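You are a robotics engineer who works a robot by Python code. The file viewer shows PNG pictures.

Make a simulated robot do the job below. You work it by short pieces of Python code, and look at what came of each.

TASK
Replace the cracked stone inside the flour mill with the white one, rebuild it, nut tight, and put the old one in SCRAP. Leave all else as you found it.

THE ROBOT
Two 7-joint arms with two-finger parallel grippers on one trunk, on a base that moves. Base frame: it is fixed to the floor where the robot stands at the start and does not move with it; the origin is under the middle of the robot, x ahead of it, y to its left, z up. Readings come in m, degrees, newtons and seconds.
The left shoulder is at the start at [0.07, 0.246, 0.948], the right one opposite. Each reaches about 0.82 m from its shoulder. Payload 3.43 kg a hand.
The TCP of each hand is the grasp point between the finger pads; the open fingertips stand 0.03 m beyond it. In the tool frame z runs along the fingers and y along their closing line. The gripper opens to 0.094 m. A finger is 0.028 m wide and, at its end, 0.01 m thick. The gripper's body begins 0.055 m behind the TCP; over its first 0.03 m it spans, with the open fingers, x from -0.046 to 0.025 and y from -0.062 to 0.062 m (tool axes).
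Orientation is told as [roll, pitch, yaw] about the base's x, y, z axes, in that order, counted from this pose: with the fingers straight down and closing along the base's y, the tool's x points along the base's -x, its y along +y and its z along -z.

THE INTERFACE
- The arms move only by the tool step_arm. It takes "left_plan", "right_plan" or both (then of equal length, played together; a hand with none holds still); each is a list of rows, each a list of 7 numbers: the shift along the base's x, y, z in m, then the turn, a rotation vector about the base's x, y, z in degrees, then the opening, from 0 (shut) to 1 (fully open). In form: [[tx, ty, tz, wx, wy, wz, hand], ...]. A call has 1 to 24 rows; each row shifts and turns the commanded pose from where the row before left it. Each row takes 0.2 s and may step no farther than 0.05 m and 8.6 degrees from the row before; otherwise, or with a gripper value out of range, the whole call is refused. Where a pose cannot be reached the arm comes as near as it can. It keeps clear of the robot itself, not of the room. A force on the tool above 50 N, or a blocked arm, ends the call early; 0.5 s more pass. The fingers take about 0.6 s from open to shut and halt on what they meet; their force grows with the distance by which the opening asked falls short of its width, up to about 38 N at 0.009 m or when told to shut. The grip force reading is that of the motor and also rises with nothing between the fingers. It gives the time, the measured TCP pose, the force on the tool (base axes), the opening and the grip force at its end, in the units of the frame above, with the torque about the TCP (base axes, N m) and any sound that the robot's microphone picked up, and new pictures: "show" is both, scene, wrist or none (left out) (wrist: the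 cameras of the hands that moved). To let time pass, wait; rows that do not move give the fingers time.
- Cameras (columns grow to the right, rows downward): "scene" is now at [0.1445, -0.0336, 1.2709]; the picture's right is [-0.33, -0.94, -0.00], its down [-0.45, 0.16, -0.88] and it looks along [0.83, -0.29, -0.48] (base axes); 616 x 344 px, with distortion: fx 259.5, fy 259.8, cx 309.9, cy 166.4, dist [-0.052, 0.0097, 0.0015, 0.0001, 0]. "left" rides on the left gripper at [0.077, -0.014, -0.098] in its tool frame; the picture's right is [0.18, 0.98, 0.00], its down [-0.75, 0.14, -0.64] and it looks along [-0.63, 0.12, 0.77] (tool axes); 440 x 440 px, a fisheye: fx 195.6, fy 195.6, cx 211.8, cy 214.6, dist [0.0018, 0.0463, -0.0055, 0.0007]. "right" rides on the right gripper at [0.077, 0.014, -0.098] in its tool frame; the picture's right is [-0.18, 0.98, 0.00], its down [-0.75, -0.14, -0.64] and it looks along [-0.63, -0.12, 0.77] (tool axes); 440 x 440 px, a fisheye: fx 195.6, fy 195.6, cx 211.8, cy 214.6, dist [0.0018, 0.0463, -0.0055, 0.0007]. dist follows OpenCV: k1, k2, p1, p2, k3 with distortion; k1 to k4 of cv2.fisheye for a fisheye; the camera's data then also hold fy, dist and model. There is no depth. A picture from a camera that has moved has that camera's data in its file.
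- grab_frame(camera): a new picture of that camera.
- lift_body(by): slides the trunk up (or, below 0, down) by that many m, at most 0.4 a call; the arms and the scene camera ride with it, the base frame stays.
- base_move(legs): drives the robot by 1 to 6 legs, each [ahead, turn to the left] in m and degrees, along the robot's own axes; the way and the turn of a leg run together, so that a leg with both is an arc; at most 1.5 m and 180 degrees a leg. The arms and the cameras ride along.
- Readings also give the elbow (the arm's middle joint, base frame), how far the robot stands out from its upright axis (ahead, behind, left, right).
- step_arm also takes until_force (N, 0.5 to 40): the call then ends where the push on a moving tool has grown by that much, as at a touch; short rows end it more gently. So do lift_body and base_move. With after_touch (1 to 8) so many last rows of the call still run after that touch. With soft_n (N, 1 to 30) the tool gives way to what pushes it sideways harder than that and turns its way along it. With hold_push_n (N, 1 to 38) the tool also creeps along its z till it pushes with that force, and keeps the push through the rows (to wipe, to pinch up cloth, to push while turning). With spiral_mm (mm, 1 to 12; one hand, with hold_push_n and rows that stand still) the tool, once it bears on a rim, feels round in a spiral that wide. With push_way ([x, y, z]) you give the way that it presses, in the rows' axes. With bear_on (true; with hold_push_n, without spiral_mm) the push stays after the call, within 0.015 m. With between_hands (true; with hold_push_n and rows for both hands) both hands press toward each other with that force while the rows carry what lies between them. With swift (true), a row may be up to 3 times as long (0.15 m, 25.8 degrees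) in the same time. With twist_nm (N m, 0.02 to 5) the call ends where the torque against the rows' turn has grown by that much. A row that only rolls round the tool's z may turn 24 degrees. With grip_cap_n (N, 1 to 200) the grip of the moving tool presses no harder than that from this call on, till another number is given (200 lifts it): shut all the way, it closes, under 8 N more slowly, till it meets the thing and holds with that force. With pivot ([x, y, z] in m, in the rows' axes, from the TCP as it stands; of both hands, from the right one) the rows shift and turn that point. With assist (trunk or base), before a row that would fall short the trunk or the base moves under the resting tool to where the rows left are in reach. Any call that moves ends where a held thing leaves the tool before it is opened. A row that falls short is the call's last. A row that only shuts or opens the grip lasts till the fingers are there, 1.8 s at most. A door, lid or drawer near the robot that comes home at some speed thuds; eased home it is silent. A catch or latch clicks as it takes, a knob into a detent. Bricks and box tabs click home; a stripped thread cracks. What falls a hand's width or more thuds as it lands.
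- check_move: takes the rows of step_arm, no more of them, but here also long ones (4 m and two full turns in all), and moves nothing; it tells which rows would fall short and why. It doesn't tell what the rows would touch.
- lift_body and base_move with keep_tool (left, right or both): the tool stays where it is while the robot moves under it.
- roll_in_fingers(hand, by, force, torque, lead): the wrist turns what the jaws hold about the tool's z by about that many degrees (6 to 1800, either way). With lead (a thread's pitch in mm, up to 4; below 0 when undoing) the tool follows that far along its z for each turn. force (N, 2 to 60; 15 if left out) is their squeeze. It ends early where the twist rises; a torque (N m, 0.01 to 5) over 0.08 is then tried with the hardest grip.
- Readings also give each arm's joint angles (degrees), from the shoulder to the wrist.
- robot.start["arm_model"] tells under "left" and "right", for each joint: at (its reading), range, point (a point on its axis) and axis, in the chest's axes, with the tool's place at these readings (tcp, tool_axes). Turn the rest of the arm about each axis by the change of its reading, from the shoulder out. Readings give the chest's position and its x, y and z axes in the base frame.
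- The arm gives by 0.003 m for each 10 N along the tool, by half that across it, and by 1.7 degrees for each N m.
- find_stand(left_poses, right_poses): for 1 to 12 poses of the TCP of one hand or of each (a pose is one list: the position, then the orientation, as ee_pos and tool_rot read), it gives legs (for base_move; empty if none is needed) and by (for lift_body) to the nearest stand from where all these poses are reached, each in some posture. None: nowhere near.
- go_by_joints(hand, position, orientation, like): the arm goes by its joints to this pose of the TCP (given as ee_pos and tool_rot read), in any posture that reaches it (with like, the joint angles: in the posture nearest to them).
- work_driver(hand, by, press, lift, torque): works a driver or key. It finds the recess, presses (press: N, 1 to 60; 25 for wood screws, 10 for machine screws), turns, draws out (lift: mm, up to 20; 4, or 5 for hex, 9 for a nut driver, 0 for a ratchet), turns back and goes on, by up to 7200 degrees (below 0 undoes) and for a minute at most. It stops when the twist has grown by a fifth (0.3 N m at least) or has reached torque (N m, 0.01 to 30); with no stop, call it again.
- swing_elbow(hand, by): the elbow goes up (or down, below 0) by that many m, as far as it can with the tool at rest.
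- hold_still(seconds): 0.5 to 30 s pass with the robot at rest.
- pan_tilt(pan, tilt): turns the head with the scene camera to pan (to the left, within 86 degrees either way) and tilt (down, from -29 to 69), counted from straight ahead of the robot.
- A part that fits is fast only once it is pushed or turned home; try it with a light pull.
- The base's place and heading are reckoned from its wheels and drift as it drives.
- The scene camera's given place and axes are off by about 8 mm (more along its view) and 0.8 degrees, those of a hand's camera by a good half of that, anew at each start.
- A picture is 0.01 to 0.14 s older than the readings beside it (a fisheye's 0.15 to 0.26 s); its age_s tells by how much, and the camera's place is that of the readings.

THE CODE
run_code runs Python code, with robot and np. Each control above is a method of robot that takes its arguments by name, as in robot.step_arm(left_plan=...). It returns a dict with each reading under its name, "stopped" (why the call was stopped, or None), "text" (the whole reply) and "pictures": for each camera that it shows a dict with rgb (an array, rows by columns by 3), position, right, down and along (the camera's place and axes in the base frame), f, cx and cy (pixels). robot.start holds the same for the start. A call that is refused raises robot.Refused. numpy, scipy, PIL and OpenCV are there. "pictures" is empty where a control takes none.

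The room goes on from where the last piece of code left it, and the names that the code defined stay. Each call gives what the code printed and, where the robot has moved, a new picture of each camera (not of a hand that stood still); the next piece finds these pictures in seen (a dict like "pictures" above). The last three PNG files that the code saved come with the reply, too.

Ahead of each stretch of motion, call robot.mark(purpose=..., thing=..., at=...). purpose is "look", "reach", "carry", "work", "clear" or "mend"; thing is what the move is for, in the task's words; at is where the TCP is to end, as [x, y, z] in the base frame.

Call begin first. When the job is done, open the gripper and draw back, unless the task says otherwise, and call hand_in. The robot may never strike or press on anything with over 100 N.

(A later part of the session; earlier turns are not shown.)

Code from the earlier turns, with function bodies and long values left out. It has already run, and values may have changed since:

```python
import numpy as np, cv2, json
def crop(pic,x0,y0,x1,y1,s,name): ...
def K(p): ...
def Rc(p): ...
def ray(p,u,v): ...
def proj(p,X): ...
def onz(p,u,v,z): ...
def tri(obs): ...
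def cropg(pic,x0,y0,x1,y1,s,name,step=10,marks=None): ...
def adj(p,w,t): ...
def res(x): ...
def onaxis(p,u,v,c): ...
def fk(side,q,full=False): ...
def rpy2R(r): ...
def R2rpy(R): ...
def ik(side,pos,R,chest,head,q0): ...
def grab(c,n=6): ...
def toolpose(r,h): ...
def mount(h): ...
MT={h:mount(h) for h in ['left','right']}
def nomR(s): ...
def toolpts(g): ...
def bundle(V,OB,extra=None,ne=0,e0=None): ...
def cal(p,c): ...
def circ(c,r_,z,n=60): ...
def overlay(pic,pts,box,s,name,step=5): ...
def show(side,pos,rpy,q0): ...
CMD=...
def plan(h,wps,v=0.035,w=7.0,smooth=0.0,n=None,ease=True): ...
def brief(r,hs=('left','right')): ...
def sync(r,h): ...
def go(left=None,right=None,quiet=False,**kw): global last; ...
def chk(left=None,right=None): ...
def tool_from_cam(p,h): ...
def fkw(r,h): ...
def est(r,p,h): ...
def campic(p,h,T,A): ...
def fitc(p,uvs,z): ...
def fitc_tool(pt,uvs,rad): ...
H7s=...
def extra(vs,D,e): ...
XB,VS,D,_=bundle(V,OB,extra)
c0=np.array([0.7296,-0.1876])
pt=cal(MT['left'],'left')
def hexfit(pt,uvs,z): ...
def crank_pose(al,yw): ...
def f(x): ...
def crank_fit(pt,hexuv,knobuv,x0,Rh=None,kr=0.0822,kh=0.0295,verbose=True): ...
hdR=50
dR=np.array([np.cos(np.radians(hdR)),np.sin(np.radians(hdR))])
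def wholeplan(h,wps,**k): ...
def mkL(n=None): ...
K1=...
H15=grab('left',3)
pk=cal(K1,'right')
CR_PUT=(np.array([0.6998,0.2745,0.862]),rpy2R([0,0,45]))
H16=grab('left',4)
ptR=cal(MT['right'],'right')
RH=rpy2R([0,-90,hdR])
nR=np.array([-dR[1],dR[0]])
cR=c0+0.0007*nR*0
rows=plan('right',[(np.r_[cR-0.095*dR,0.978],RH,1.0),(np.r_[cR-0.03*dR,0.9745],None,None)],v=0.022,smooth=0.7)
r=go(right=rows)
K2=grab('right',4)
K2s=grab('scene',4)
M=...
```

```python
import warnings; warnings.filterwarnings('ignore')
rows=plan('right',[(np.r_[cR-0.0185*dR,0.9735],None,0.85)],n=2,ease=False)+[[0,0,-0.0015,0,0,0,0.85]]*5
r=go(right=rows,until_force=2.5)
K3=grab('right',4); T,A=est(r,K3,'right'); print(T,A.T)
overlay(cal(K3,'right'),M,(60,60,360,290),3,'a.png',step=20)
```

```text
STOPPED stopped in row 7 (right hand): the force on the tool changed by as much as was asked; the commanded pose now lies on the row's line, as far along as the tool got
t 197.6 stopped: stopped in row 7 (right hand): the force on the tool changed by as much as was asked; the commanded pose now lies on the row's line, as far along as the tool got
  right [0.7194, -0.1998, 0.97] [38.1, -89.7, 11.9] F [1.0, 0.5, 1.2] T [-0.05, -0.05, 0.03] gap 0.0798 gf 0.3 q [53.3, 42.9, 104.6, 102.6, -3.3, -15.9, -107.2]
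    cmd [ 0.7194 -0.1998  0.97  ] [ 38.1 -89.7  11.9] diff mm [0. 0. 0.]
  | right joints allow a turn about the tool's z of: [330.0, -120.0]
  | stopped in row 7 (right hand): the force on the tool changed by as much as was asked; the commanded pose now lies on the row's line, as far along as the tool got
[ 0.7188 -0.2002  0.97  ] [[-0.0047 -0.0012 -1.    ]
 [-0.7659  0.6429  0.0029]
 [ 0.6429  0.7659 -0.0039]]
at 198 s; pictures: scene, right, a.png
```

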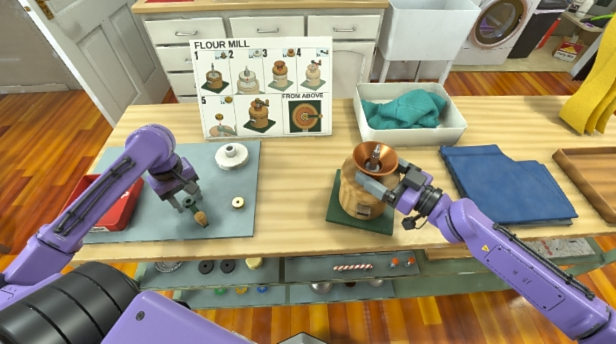

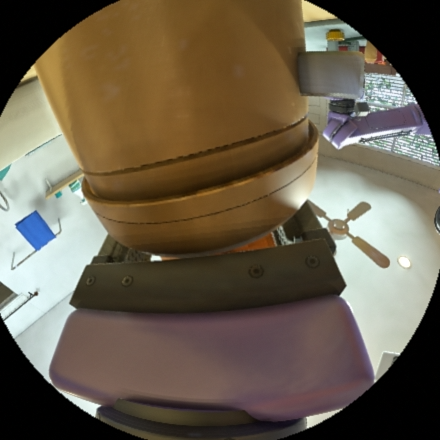

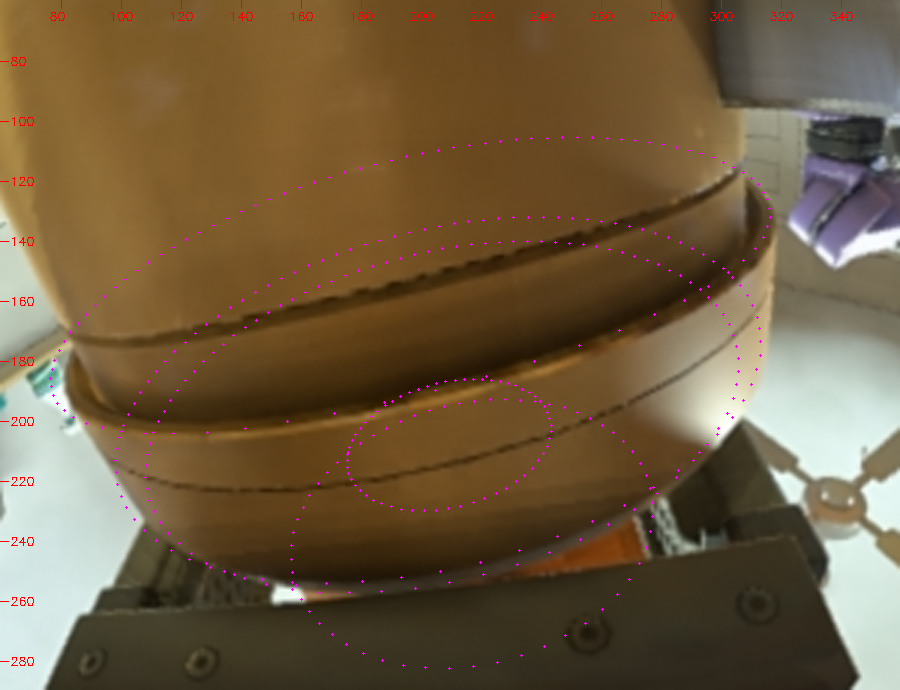

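```python
CMD['right'][0]=np.array([0.7183,-0.2009,0.970]); CMD['right'][1]=RH.copy()
r=go(right=[[0,0,0.0007,0,0,0,0.7],[0,0,0,0,0,0,0.0]],grip_cap_n=28)
K4=grab('right',4); COV_GRIP=CMD['right'][0].copy(); print(est(r,K4,'right')[0])
robot.mark(purpose="carry",thing="cover with hopper",at=[0.69,-0.38,1.11])
r=go(right=[[0,0,0.004,0,0,0,0]]*5,until_force=12)
K5=grab('right',4); K5s=grab('scene',3)
cropg(K4,60,60,360,290,3,'a.png',step=20); cropg(K5,60,60,360,290,3,'b.png',step=20)
cropg(K5s,330,120,440,230,9,'c.png',step=5)
```

```text
t 198.8 stopped: None
  right [0.7189, -0.2025, 0.9714] [19.6, -89.4, 30.6] F [-0.3, -1.3, 0.8] T [-0.1, 0.05, 0.03] gap 0.0598 gf 20.7 q [54.0, 43.2, 104.1, 102.8, -3.4, -15.8, -106.8]
    cmd [ 0.7183 -0.2009  0.9707] [ 50. -90.   0.] diff mm [ 0.6 -1.6  0.7]
  | right joints allow a turn about the tool's z of: [330.0, -120.0]
[ 0.7188 -0.2024  0.9708]
t 200.2 stopped: None
  right [0.718, -0.2011, 0.9905] [50.2, -89.7, -0.1] F [-0.8, 0.5, -1.9] T [-0.05, 0.02, 0.0] gap 0.0598 gf 23.0 q [56.8, 44.0, 103.3, 104.5, -3.2, -14.6, -105.0]
    cmd [ 0.7183 -0.2009  0.9907] [ 50. -90.   0.] diff mm [-0.3 -0.2 -0.2]
  | right joints allow a turn about the tool's z of: [330.0, -120.0]
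at 200 s; pictures: scene, right, a.png, b.png, c.png
```

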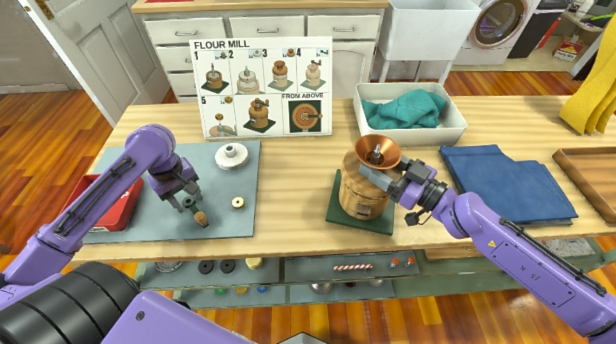

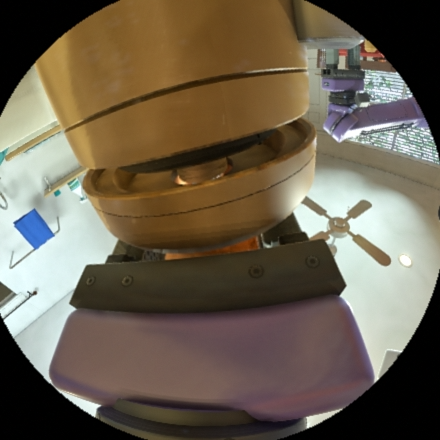

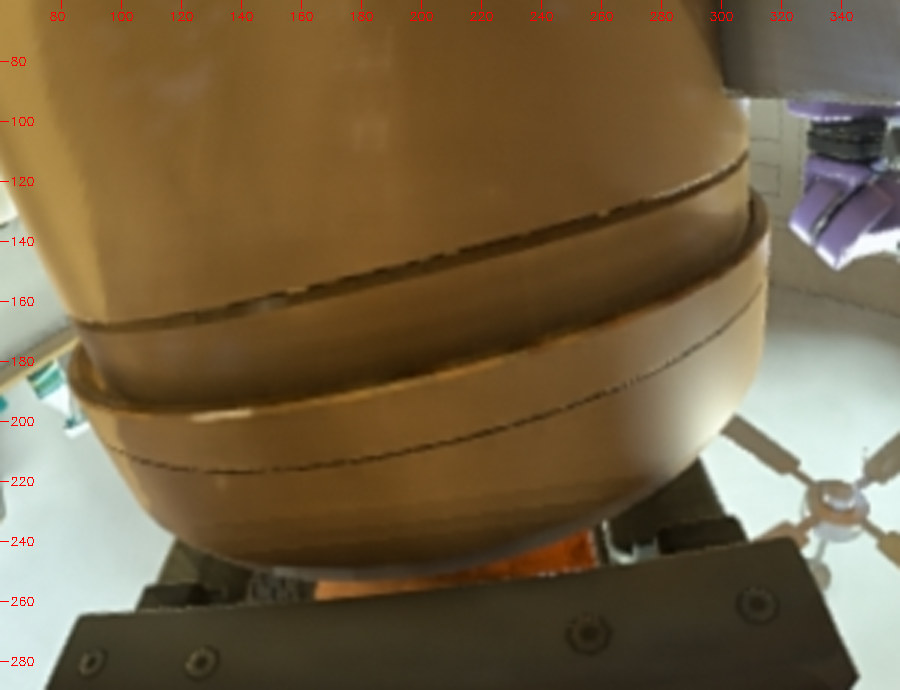

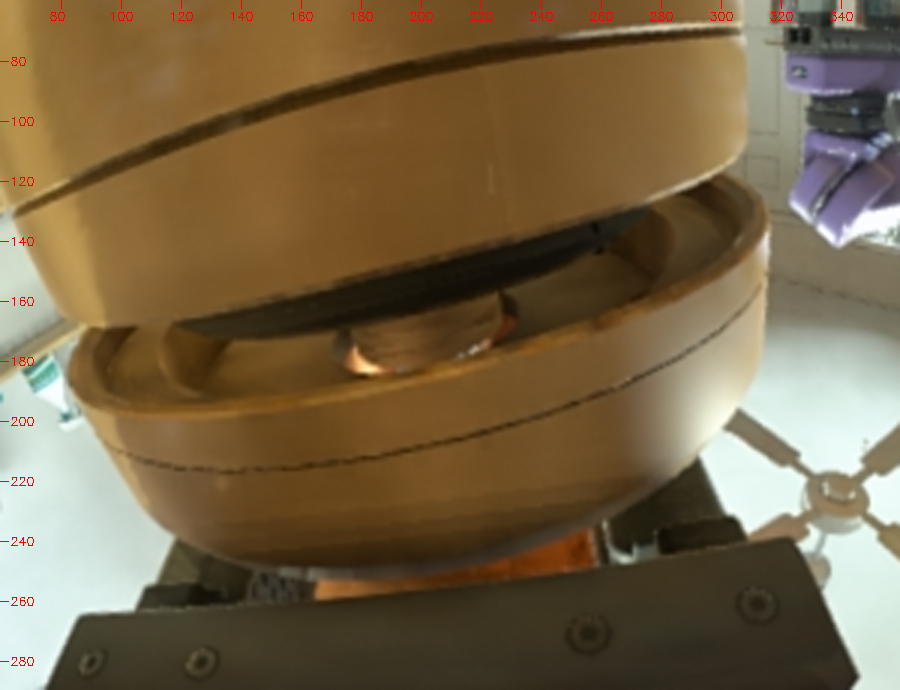

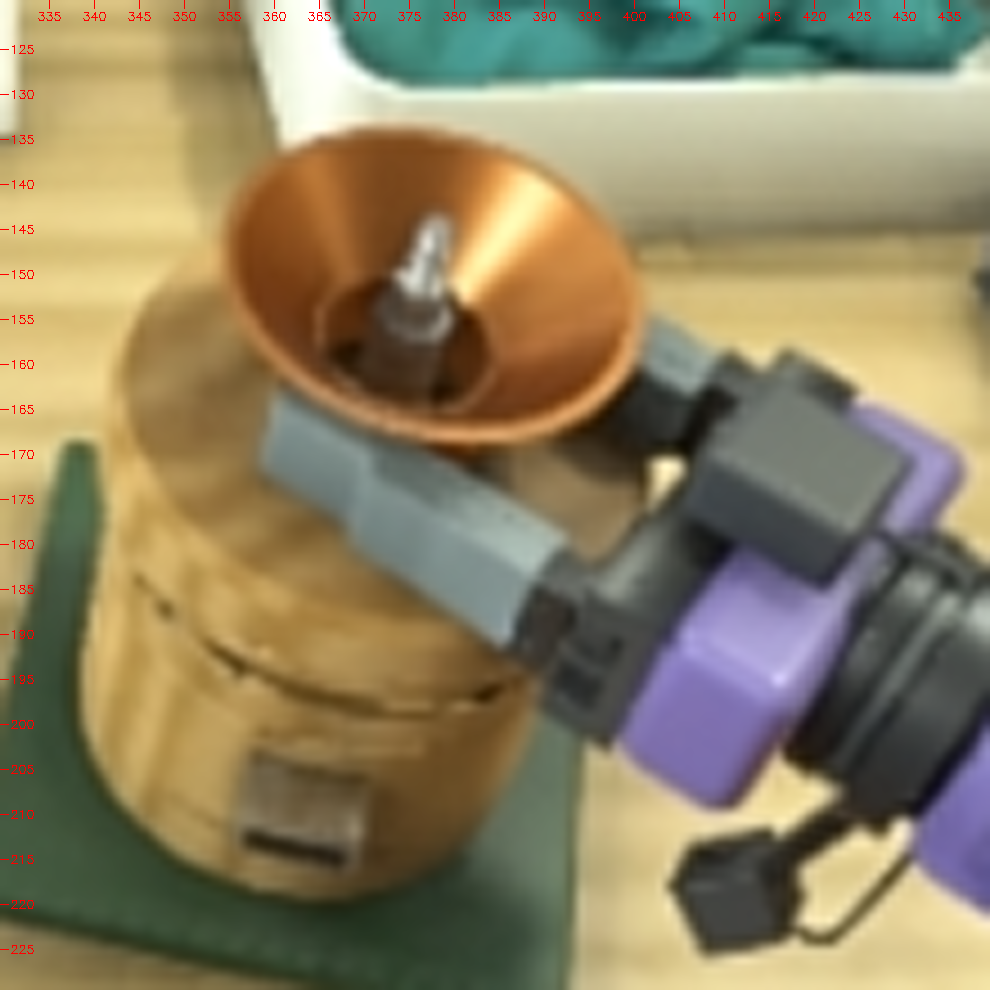

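```python
hdL=-30; dL=np.array([np.cos(np.radians(hdL)),np.sin(np.radians(hdL))]); RL=rpy2R([0,-45,hdL])
CMD['left'][0]=CR_PUT[0].copy()
def mkR(n=None): return plan('right',[(np.r_[COV_GRIP[:2],1.125],None,0),([0.653,-0.386,1.125],None,0)],v=0.03,smooth=0.45,n=n)
def mkL(n=None): return plan('left',[([0.70,0.2745,0.95],None,0.5),([0.675,0.07,1.03],[0,-25,0],0.55),(np.r_[c0-0.085*dL,1.0],RL,0.6)],v=0.034,w=6.5,smooth=0.6,n=n)
rowsR=mkR(); rowsL=mkL(); print(len(rowsR),len(rowsL))
print(np.cumsum(np.array(rowsR)[:,:3],0)+CMD['right'][0]); print(np.cumsum(np.array(rowsL)[:,:3],0)+CMD['left'][0])
N=max(len(rowsR),len(rowsL)); pad=lambda x,N:x+[[0,0,0,0,0,0,x[-1][6]]]*(N-len(x))
chk(left=pad(rowsL,N),right=pad(rowsR,N))
```

```text
13 19
[[ 0.7183 -0.2009  1.0049]
 [ 0.7183 -0.2009  1.0334]
 [ 0.7183 -0.2009  1.0619]
 [ 0.7183 -0.2009  1.0904]
 [ 0.7173 -0.2036  1.116 ]
 [ 0.7107 -0.2223  1.1247]
 [ 0.7014 -0.2489  1.125 ]
 [ 0.6919 -0.2758  1.125 ]
 [ 0.6824 -0.3027  1.125 ]
 [ 0.6729 -0.3296  1.125 ]
 [ 0.6634 -0.3564  1.125 ]
 [ 0.6563 -0.3766  1.125 ]
 [ 0.653  -0.386   1.125 ]]
[[ 0.6998  0.2745  0.8783]
 [ 0.6999  0.2743  0.9106]
 [ 0.6995  0.2705  0.9397]
 [ 0.6975  0.2539  0.9571]
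 [ 0.6945  0.2297  0.9675]
 [ 0.6915  0.2047  0.9773]
 [ 0.6884  0.1798  0.9871]
 [ 0.6854  0.1548  0.9968]
 [ 0.6823  0.1299  1.0066]
 [ 0.6793  0.1049  1.0163]
 [ 0.6762  0.0792  1.0247]
 [ 0.6733  0.0503  1.0265]
 [ 0.6705  0.0186  1.0228]
 [ 0.6676 -0.0135  1.0184]
 [ 0.6648 -0.0456  1.0139]
 [ 0.6619 -0.0777  1.0094]
 [ 0.6591 -0.1098  1.0049]
 [ 0.657  -0.1339  1.0016]
 [ 0.656  -0.1451  1.    ]]
left hand would fall short: row 12 (row 12: joint 4 at its end (1 is at the shoulder); short by 0.029 m and 6.0 degrees; another posture of the arm reaches the last pose; with assist the robot looks for a place from which the rows are in reach)
at 200 s; pictures: scene
```

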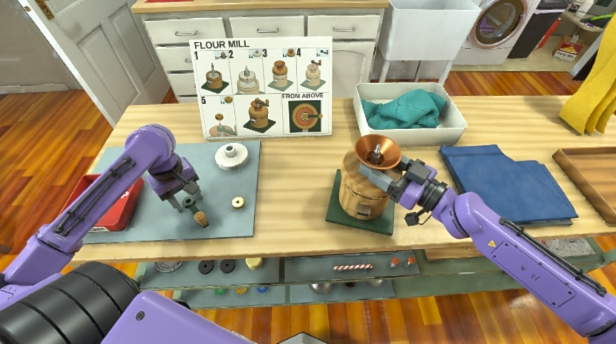

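```python
def mkL(n=None): return plan('left',[([0.705,0.2745,0.94],None,0.5),([0.735,0.07,1.0],[0,-20,-5],0.55),([0.69,-0.09,1.005],[0,-38,-25],0.6),(np.r_[c0-0.085*dL,1.0],RL,0.6)],v=0.034,w=6.5,smooth=0.6,n=n)
rowsL=mkL(); N=max(len(rowsR),len(rowsL)); print(N)
t=robot.check_move(left_plan=pad(rowsL,N),right_plan=pad(rowsR,N))['text']; print(t)
if t.startswith('every'):
    robot.mark(purpose="reach",thing="cracked stone",at=[0.72,-0.182,0.97])
    r=go(left=rowsL,right=rowsR)
    K6=grab('right',5); H17=grab('left',5); K6s=grab('scene',4)
    cropg(H17,110,40,330,240,5,'a.png',step=10); cropg(K6,130,0,330,170,5,'b.png',step=10); cropg(K6s,320,120,430,230,9,'c.png',step=5)
```

```text
19
every row is in reach
t 204.8 stopped: None
  left [0.6566, -0.147, 0.9986] [0.0, -44.8, -30.1] F [-0.1, 1.0, 0.1] T [0.03, -0.01, -0.01] gap 0.0557 gf 0.1 q [129.4, 28.4, 55.0, 134.4, -104.2, -72.4, 128.3]
    cmd [ 0.656  -0.1451  1.    ] [ -0. -45. -30.] diff mm [ 0.6 -1.9 -1.4]
  right [0.6545, -0.3873, 1.126] [58.2, -89.8, -8.1] F [0.4, -0.1, -3.0] T [-0.03, 0.05, 0.02] gap 0.0597 gf 22.5 q [82.5, 75.2, 95.0, 109.7, 10.1, -42.0, -81.3]
    cmd [ 0.653 -0.386  1.125] [ 50. -90.   0.] diff mm [ 1.5 -1.3  1. ]
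  | left joints allow a turn about the tool's z of: [340.0, -50.0]
  | right joints allow a turn about the tool's z of: [280.0, -110.0]
at 205 s; pictures: scene, right, left, a.png, b.png, c.png
```

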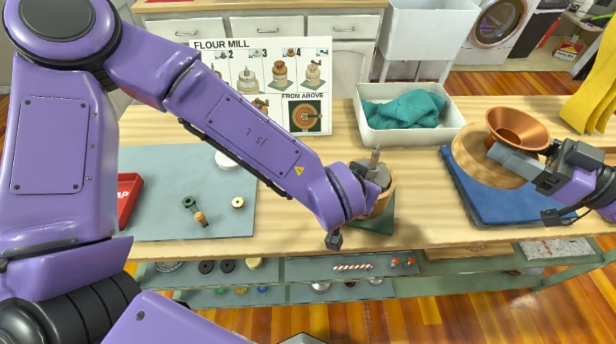

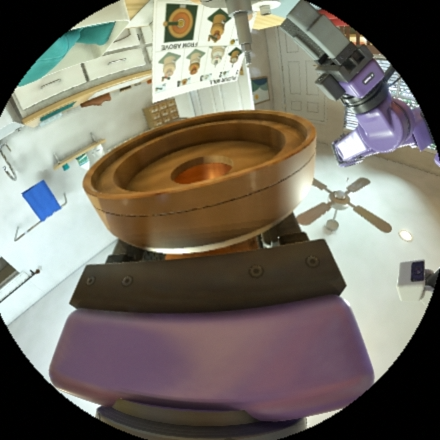

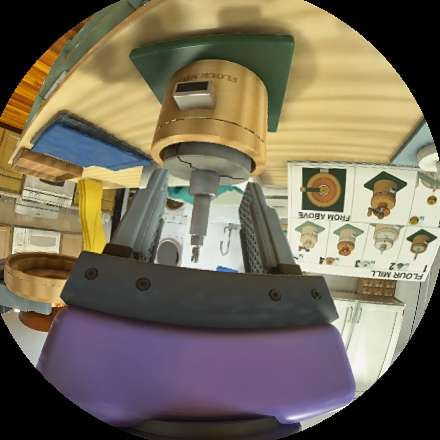

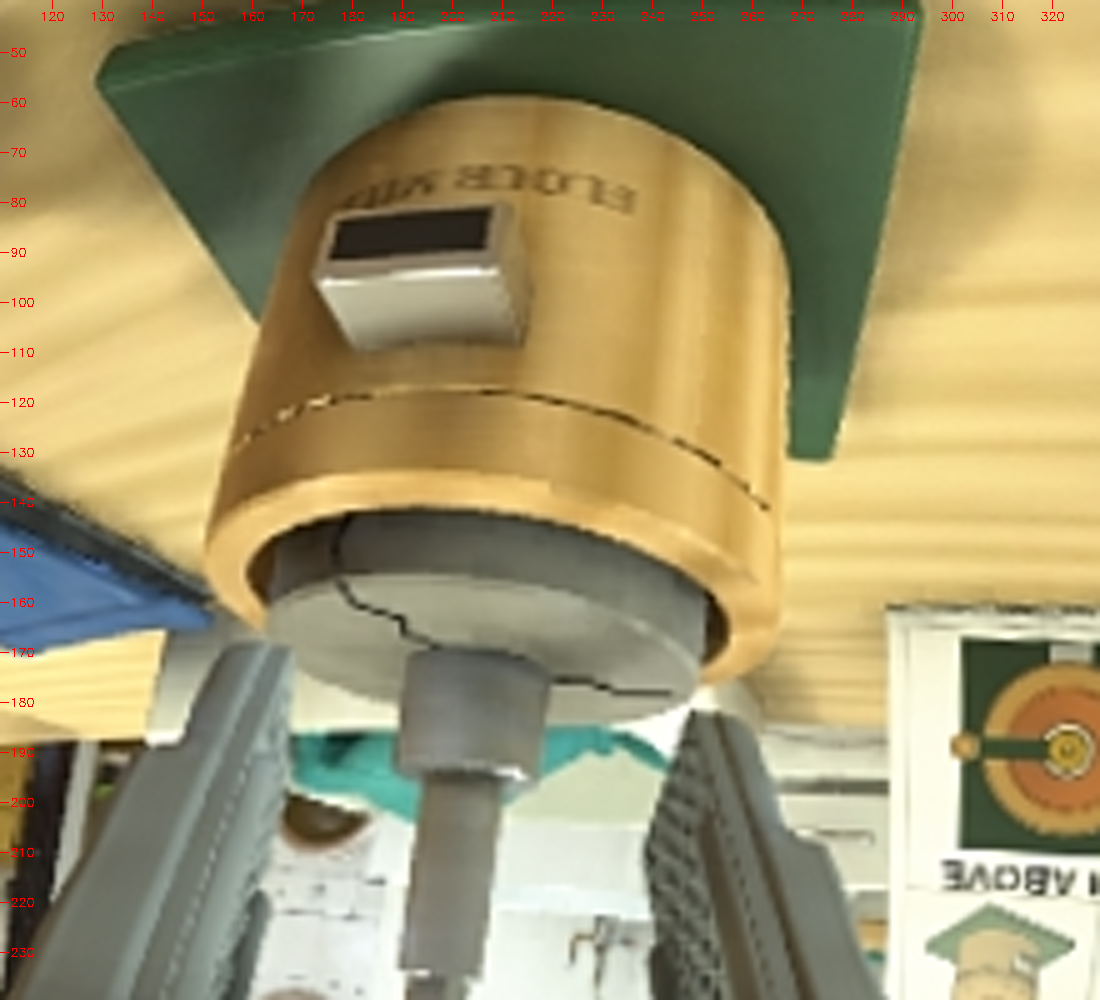

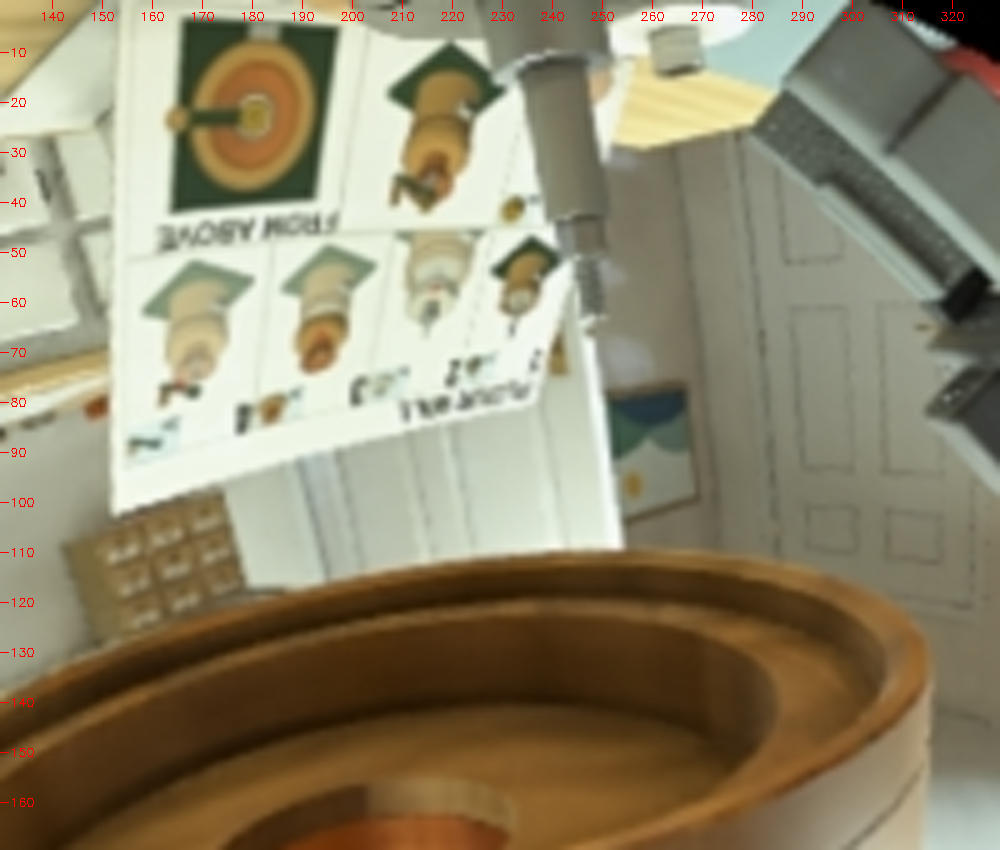

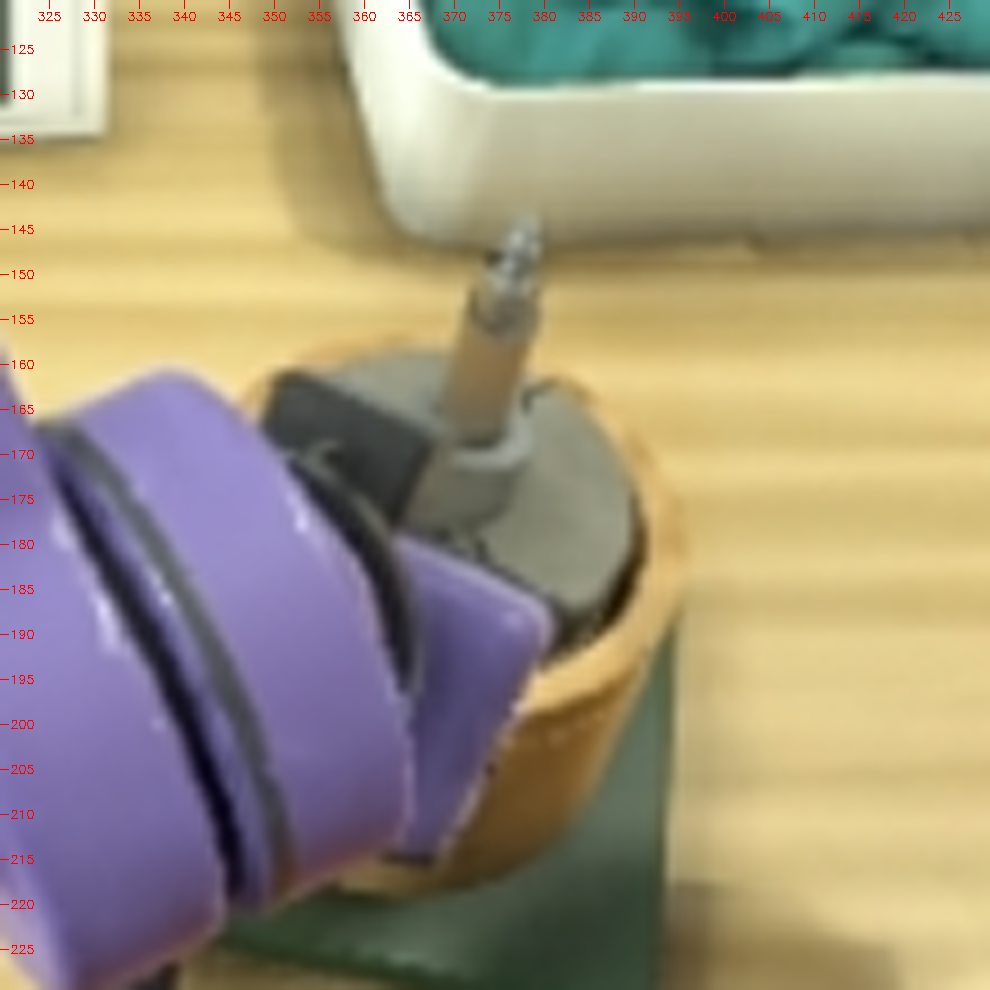

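```python
p17=cal(H17,'left'); print(p17['position'],tool_from_cam(H17,'left')[0])
for n,uv in dict(hubtopL=(189,192.5),hubtopR=(217,196.5),hubbotL=(191,173),hubbotR=(219.7,176),stoneL=(162.7,165),stoneR=(249.5,174.5),rimL=(150.7,148),rimR=(265.7,162),shL=(189.7,232),shR=(205.7,234)).items():
    print(n,np.round(onaxis(p17,*uv,c0),4))
pk6=cal(K6,'right')
for n,uv in dict(hubtopL=(228.5,14),hubtopR=(251.5,9),shL=(239.3,44),shR=(251,42.5),top=(248.3,64)).items(): print('R',n,np.round(onaxis(pk6,*uv,c0),4))
M2=np.vstack([circ(c0,.016,.970,30),circ(c0,.016,.942,30),circ(c0,.048,.942,70),circ(c0,.064,.927,90),circ(c0,.009,1.011,20),circ(c0,.064,.832,90)])
overlay(p17,M2,(130,40,290,270),5,'a.png',step=10)
cw=D['wh'][:2]
M3=np.vstack([circ(cw,.016,.873,30),circ(cw,.016,.845,30),circ(cw,.048,.845,70),circ(cw,.048,.8265,70),circ(cw,.010,.873,20)])
overlay(cal(H15,'left'),M3,(0,160,100,280),8,'b.png',step=10)
```

```text
[ 0.5477 -0.0949  1.0086] [ 0.6566 -0.1468  0.9977]
hubtopL [ 0.9671 -0.0141]
hubtopR [0.9674 0.0159]
hubbotL [ 0.9454 -0.0151]
hubbotR [0.9445 0.0162]
stoneL [ 0.9432 -0.0465]
stoneR [0.9409 0.0479]
rimL [ 0.9287 -0.0627]
rimR [0.927  0.0642]
shL [ 1.0082 -0.0078]
shR [1.0082 0.009 ]
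R hubtopL [ 0.9693 -0.0135]
R hubtopR [0.9678 0.0169]
R shL [ 1.0129 -0.0067]
R shR [1.0131 0.0091]
R top [1.0425 0.001 ]
at 205 s; pictures: a.png, b.png
```

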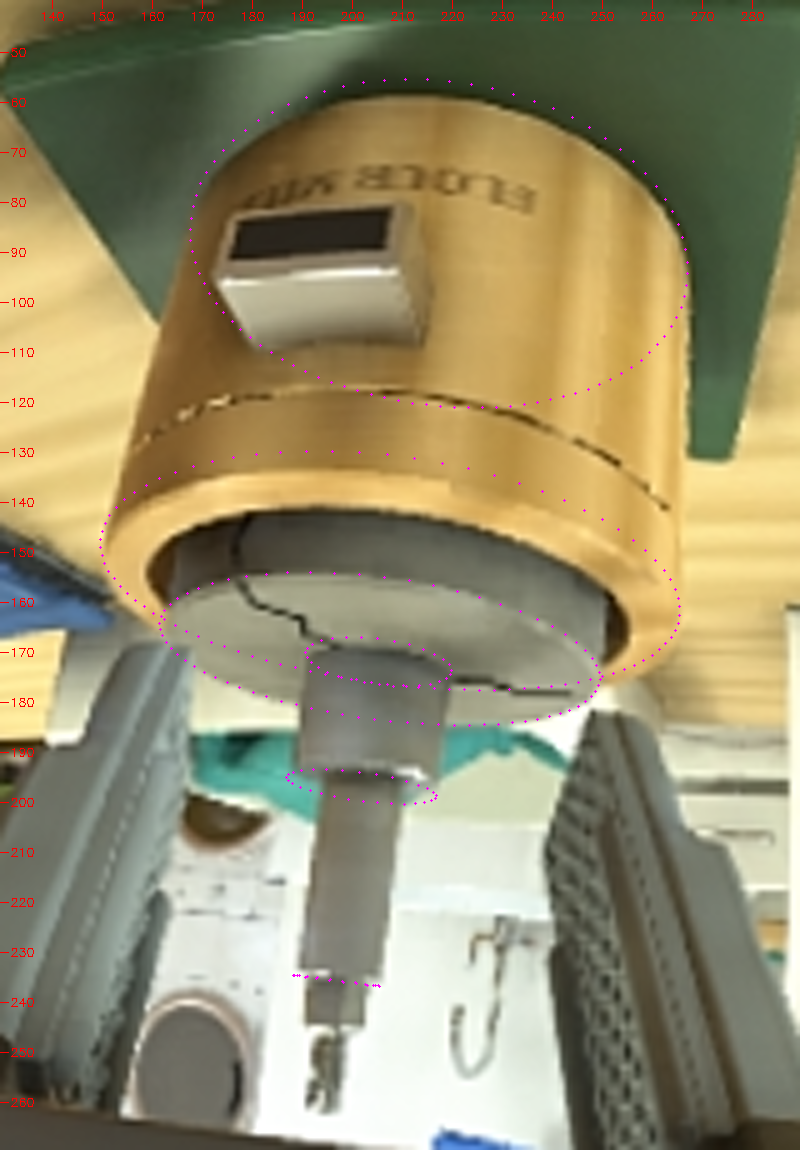

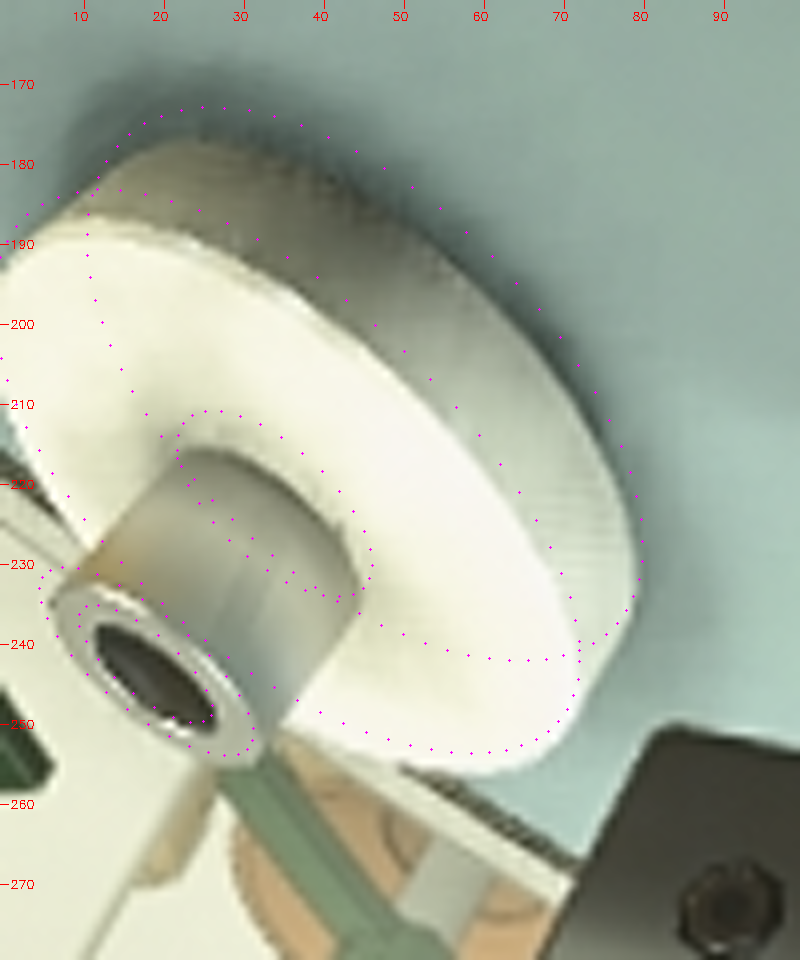

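```python
nL=np.array([-dL[1],dL[0]])
Tcam=tool_from_cam(H17,'left')[0]
Pg=np.r_[c0+0.0008*nL,0.9625]; tg=Pg-0.02*RL[:,2]
tgc=CMD['left'][0]+(tg-Tcam); print(tg,tgc)
r=go(left=plan('left',[(tgc+np.r_[-0.02*dL,0.003],None,0.55),(tgc,None,0.5)],v=0.016,smooth=0.5))
H18=grab('left',4); K7=grab('right',4)
cropg(H18,130,110,290,280,6,'a.png',step=10); cropg(K7,200,0,330,110,8,'b.png',step=10)
p18=cal(H18,'left'); print(tool_from_cam(H18,'left')[0])
```

```text
[ 0.7178 -0.1798  0.9766] [ 0.7171 -0.1781  0.9789]
t 206.6 stopped: None
  left [0.718, -0.1797, 0.9781] [0.2, -44.7, -30.1] F [0.8, 0.0, 0.0] T [-0.02, -0.04, 0.0] gap 0.047 gf 0.1 q [122.4, 25.1, 53.8, 120.3, -108.0, -65.6, 119.4]
    cmd [ 0.7171 -0.1781  0.9789] [ -0. -45. -30.] diff mm [ 0.9 -1.6 -0.8]
  | left joints allow a turn about the tool's z of: [260.0, -60.0]
[ 0.7187 -0.1799  0.9766]
at 207 s; pictures: scene, left, a.png, b.png
```

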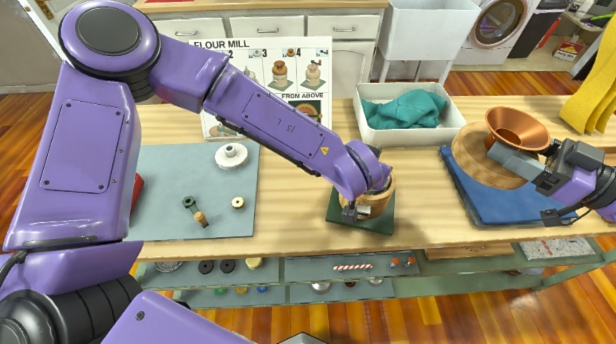

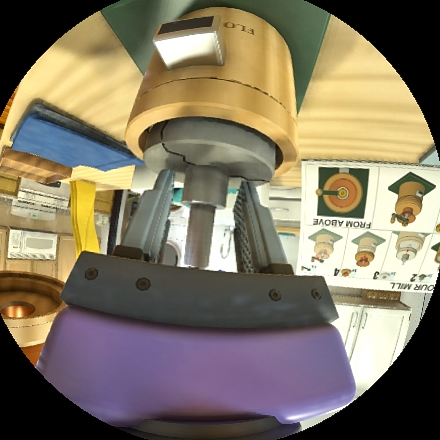

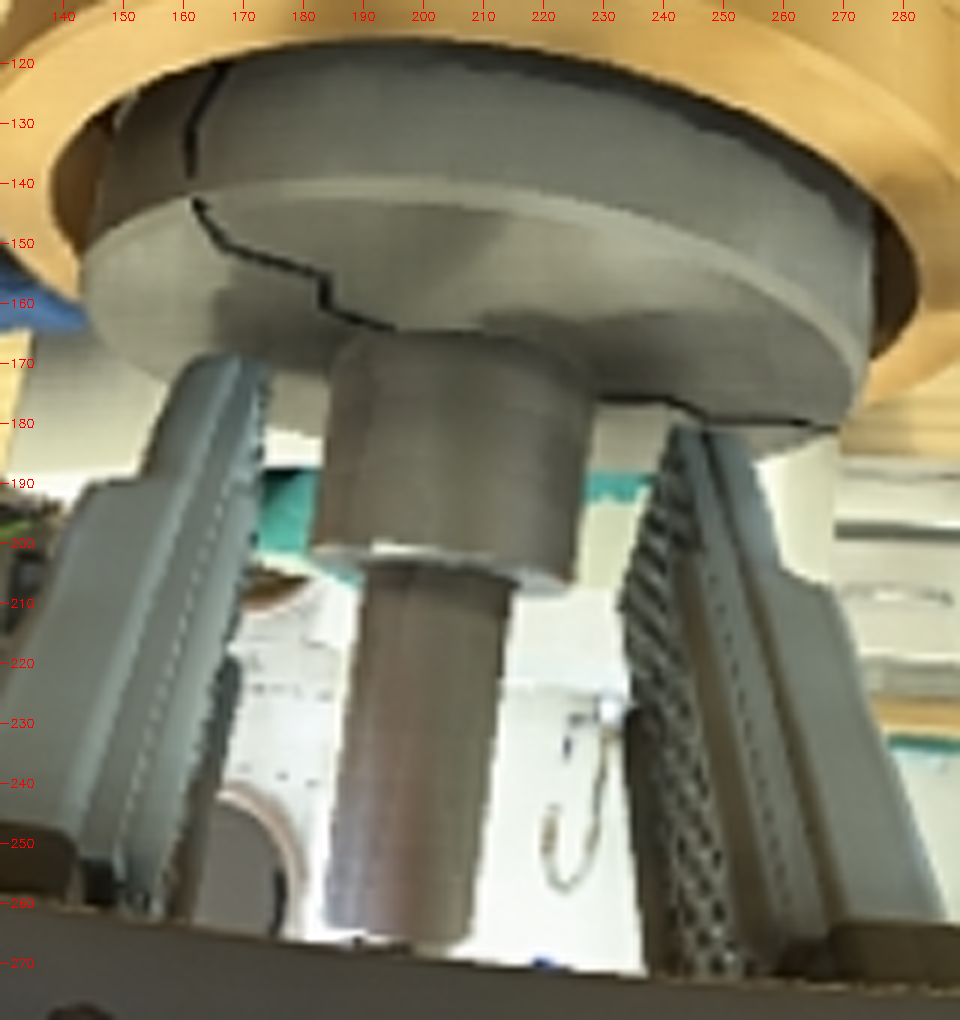

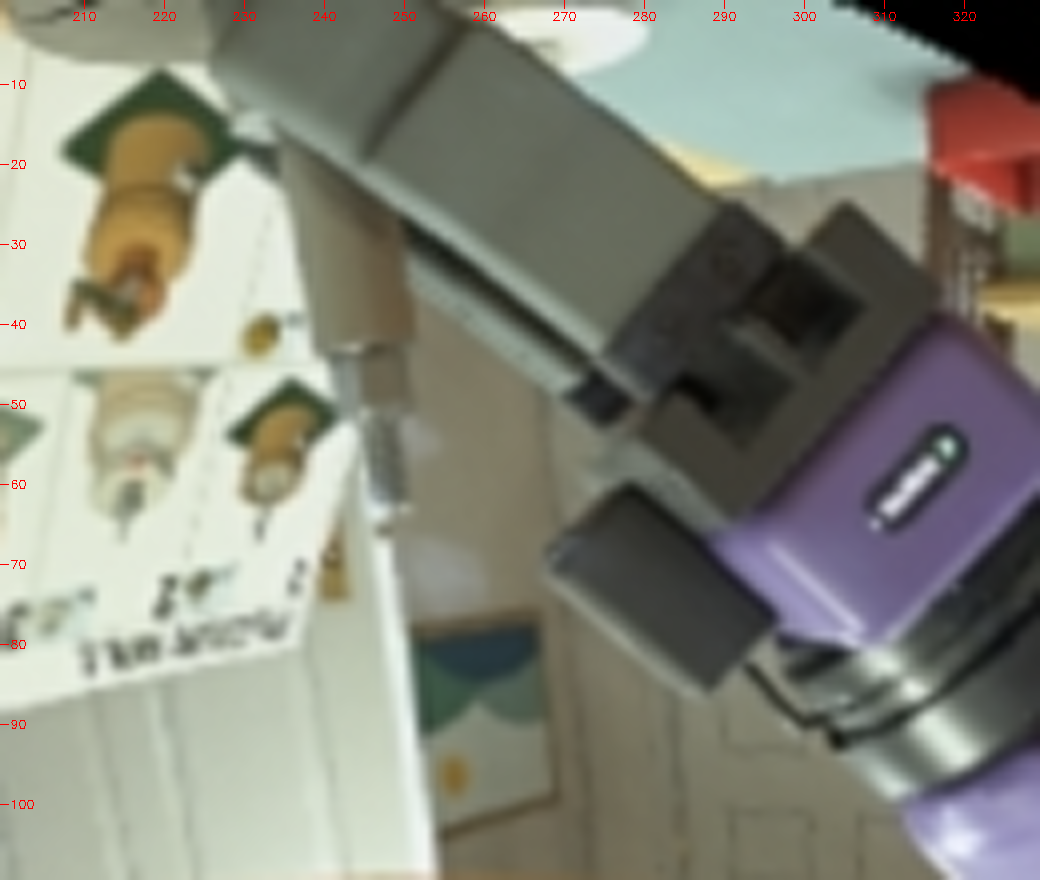

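```python
r=go(left=[[0,0,0,0,0,0,0.0]])
H19=grab('left',4); ST_GRIP=CMD['left'][0].copy(); qST=list(r['left_joint angles'])
robot.mark(purpose="carry",thing="cracked stone",at=[0.67,0.47,0.885])
r=go(left=[[0,0,0.005,0,0,0,0]]*4,until_force=14)
if not r['stopped']:
    r=go(left=plan('left',[(ST_GRIP+[0,0,0.132],None,0)],v=0.016))
H20=grab('left',5); K8=grab('right',5); K8s=grab('scene',4)
cropg(H20,120,30,300,230,5,'a.png',step=10); cropg(K8,190,0,310,120,8,'b.png',step=10); cropg(K8s,320,110,430,230,8,'c.png',step=5)
```

```text
t 207.1 stopped: None
  left [0.7177, -0.1802, 0.9781] [0.1, -44.7, -30.2] F [-0.6, -2.0, 1.4] T [0.08, -0.08, 0.05] gap 0.0309 gf 38.2 q [122.4, 25.1, 53.9, 120.3, -108.0, -65.5, 119.3]
    cmd [ 0.7171 -0.1781  0.9789] [ -0. -45. -30.] diff mm [ 0.6 -2.1 -0.8]
  | left_mean force: [-0.84, -0.69, -0.03]
  | right_mean force: [-0.04, 0.06, -2.7]
  | left joints allow a turn about the tool's z of: [260.0, -60.0]
t 208.4 stopped: None
  left [0.7186, -0.1805, 0.9992] [0.1, -44.4, -30.2] F [-2.8, -2.6, -5.6] T [-0.02, 0.11, -0.07] gap 0.0309 gf 37.6 q [125.2, 26.0, 54.8, 120.6, -104.0, -65.1, 116.4]
    cmd [ 0.7171 -0.1781  0.9989] [ -0. -45. -30.] diff mm [ 1.5 -2.4  0.3]
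  | left joints allow a turn about the tool's z of: [320.0, -60.0]
t 211.3 stopped: None
  left [0.7171, -0.1789, 1.1117] [0.0, -44.6, -30.1] F [0.3, 0.1, -4.2] T [0.04, 0.05, 0.0] gap 0.0309 gf 38.6 q [136.8, 29.8, 62.0, 117.9, -82.0, -69.0, 102.0]
    cmd [ 0.7171 -0.1781  1.1109] [ -0. -45. -30.] diff mm [-0.  -0.8  0.8]
  | left joints allow a turn about the tool's z of: [270.0, -70.0]
at 211 s; pictures: scene, left, a.png, b.png, c.png
```

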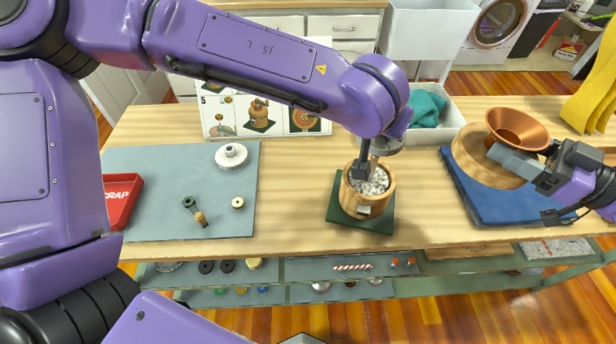

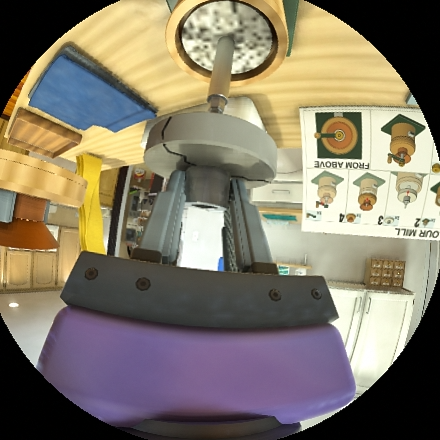

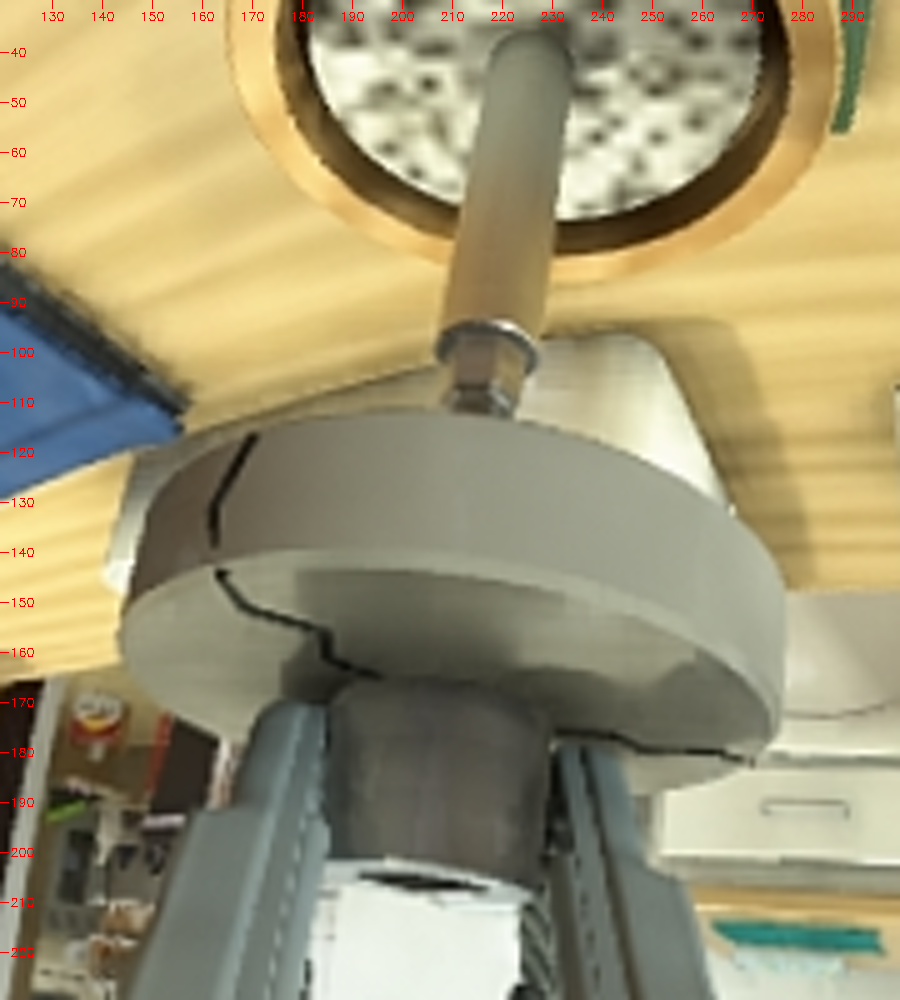

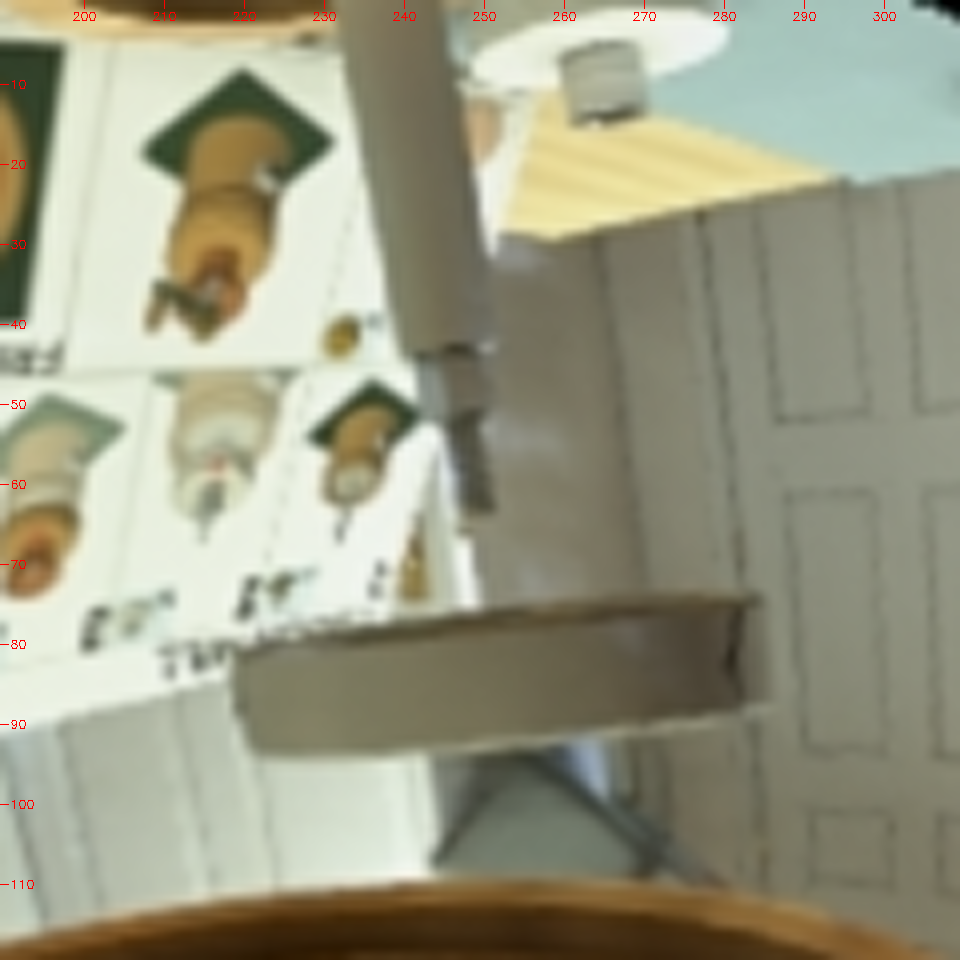

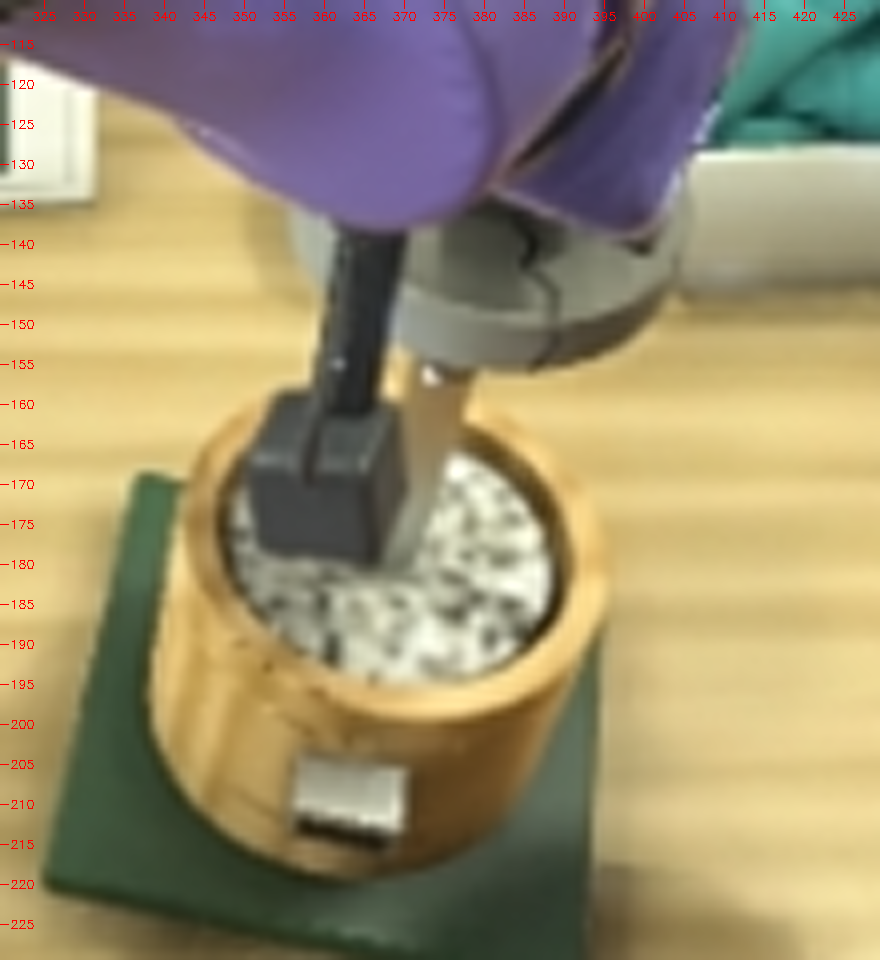

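```python
cropg(H7s,55,160,155,245,10,'a.png',step=5)
ps=cal(H7s,'scene')
for z in (0.866,0.876):
    print(z,[np.round(onz(VS['L4'],*uv,z)[:2],3) for uv in [(376.5,69.5),(373.7,115.3),(403,112)]],[np.round(onz(VS['L0'],*uv,z)[:2],3) for uv in [(324,196.5),(362,202),(341,236.5),(312,236.5)]])
```

```text
0.866 [array([0.61 , 0.417]), array([0.768, 0.43 ]), array([0.75 , 0.582])] [array([0.614, 0.413]), array([0.602, 0.568]), array([0.752, 0.583]), array([0.767, 0.459])]
0.876 [array([0.61 , 0.408]), array([0.765, 0.421]), array([0.748, 0.57 ])] [array([0.609, 0.404]), array([0.597, 0.555]), array([0.743, 0.57 ]), array([0.758, 0.449])]
at 211 s; pictures: a.png
```

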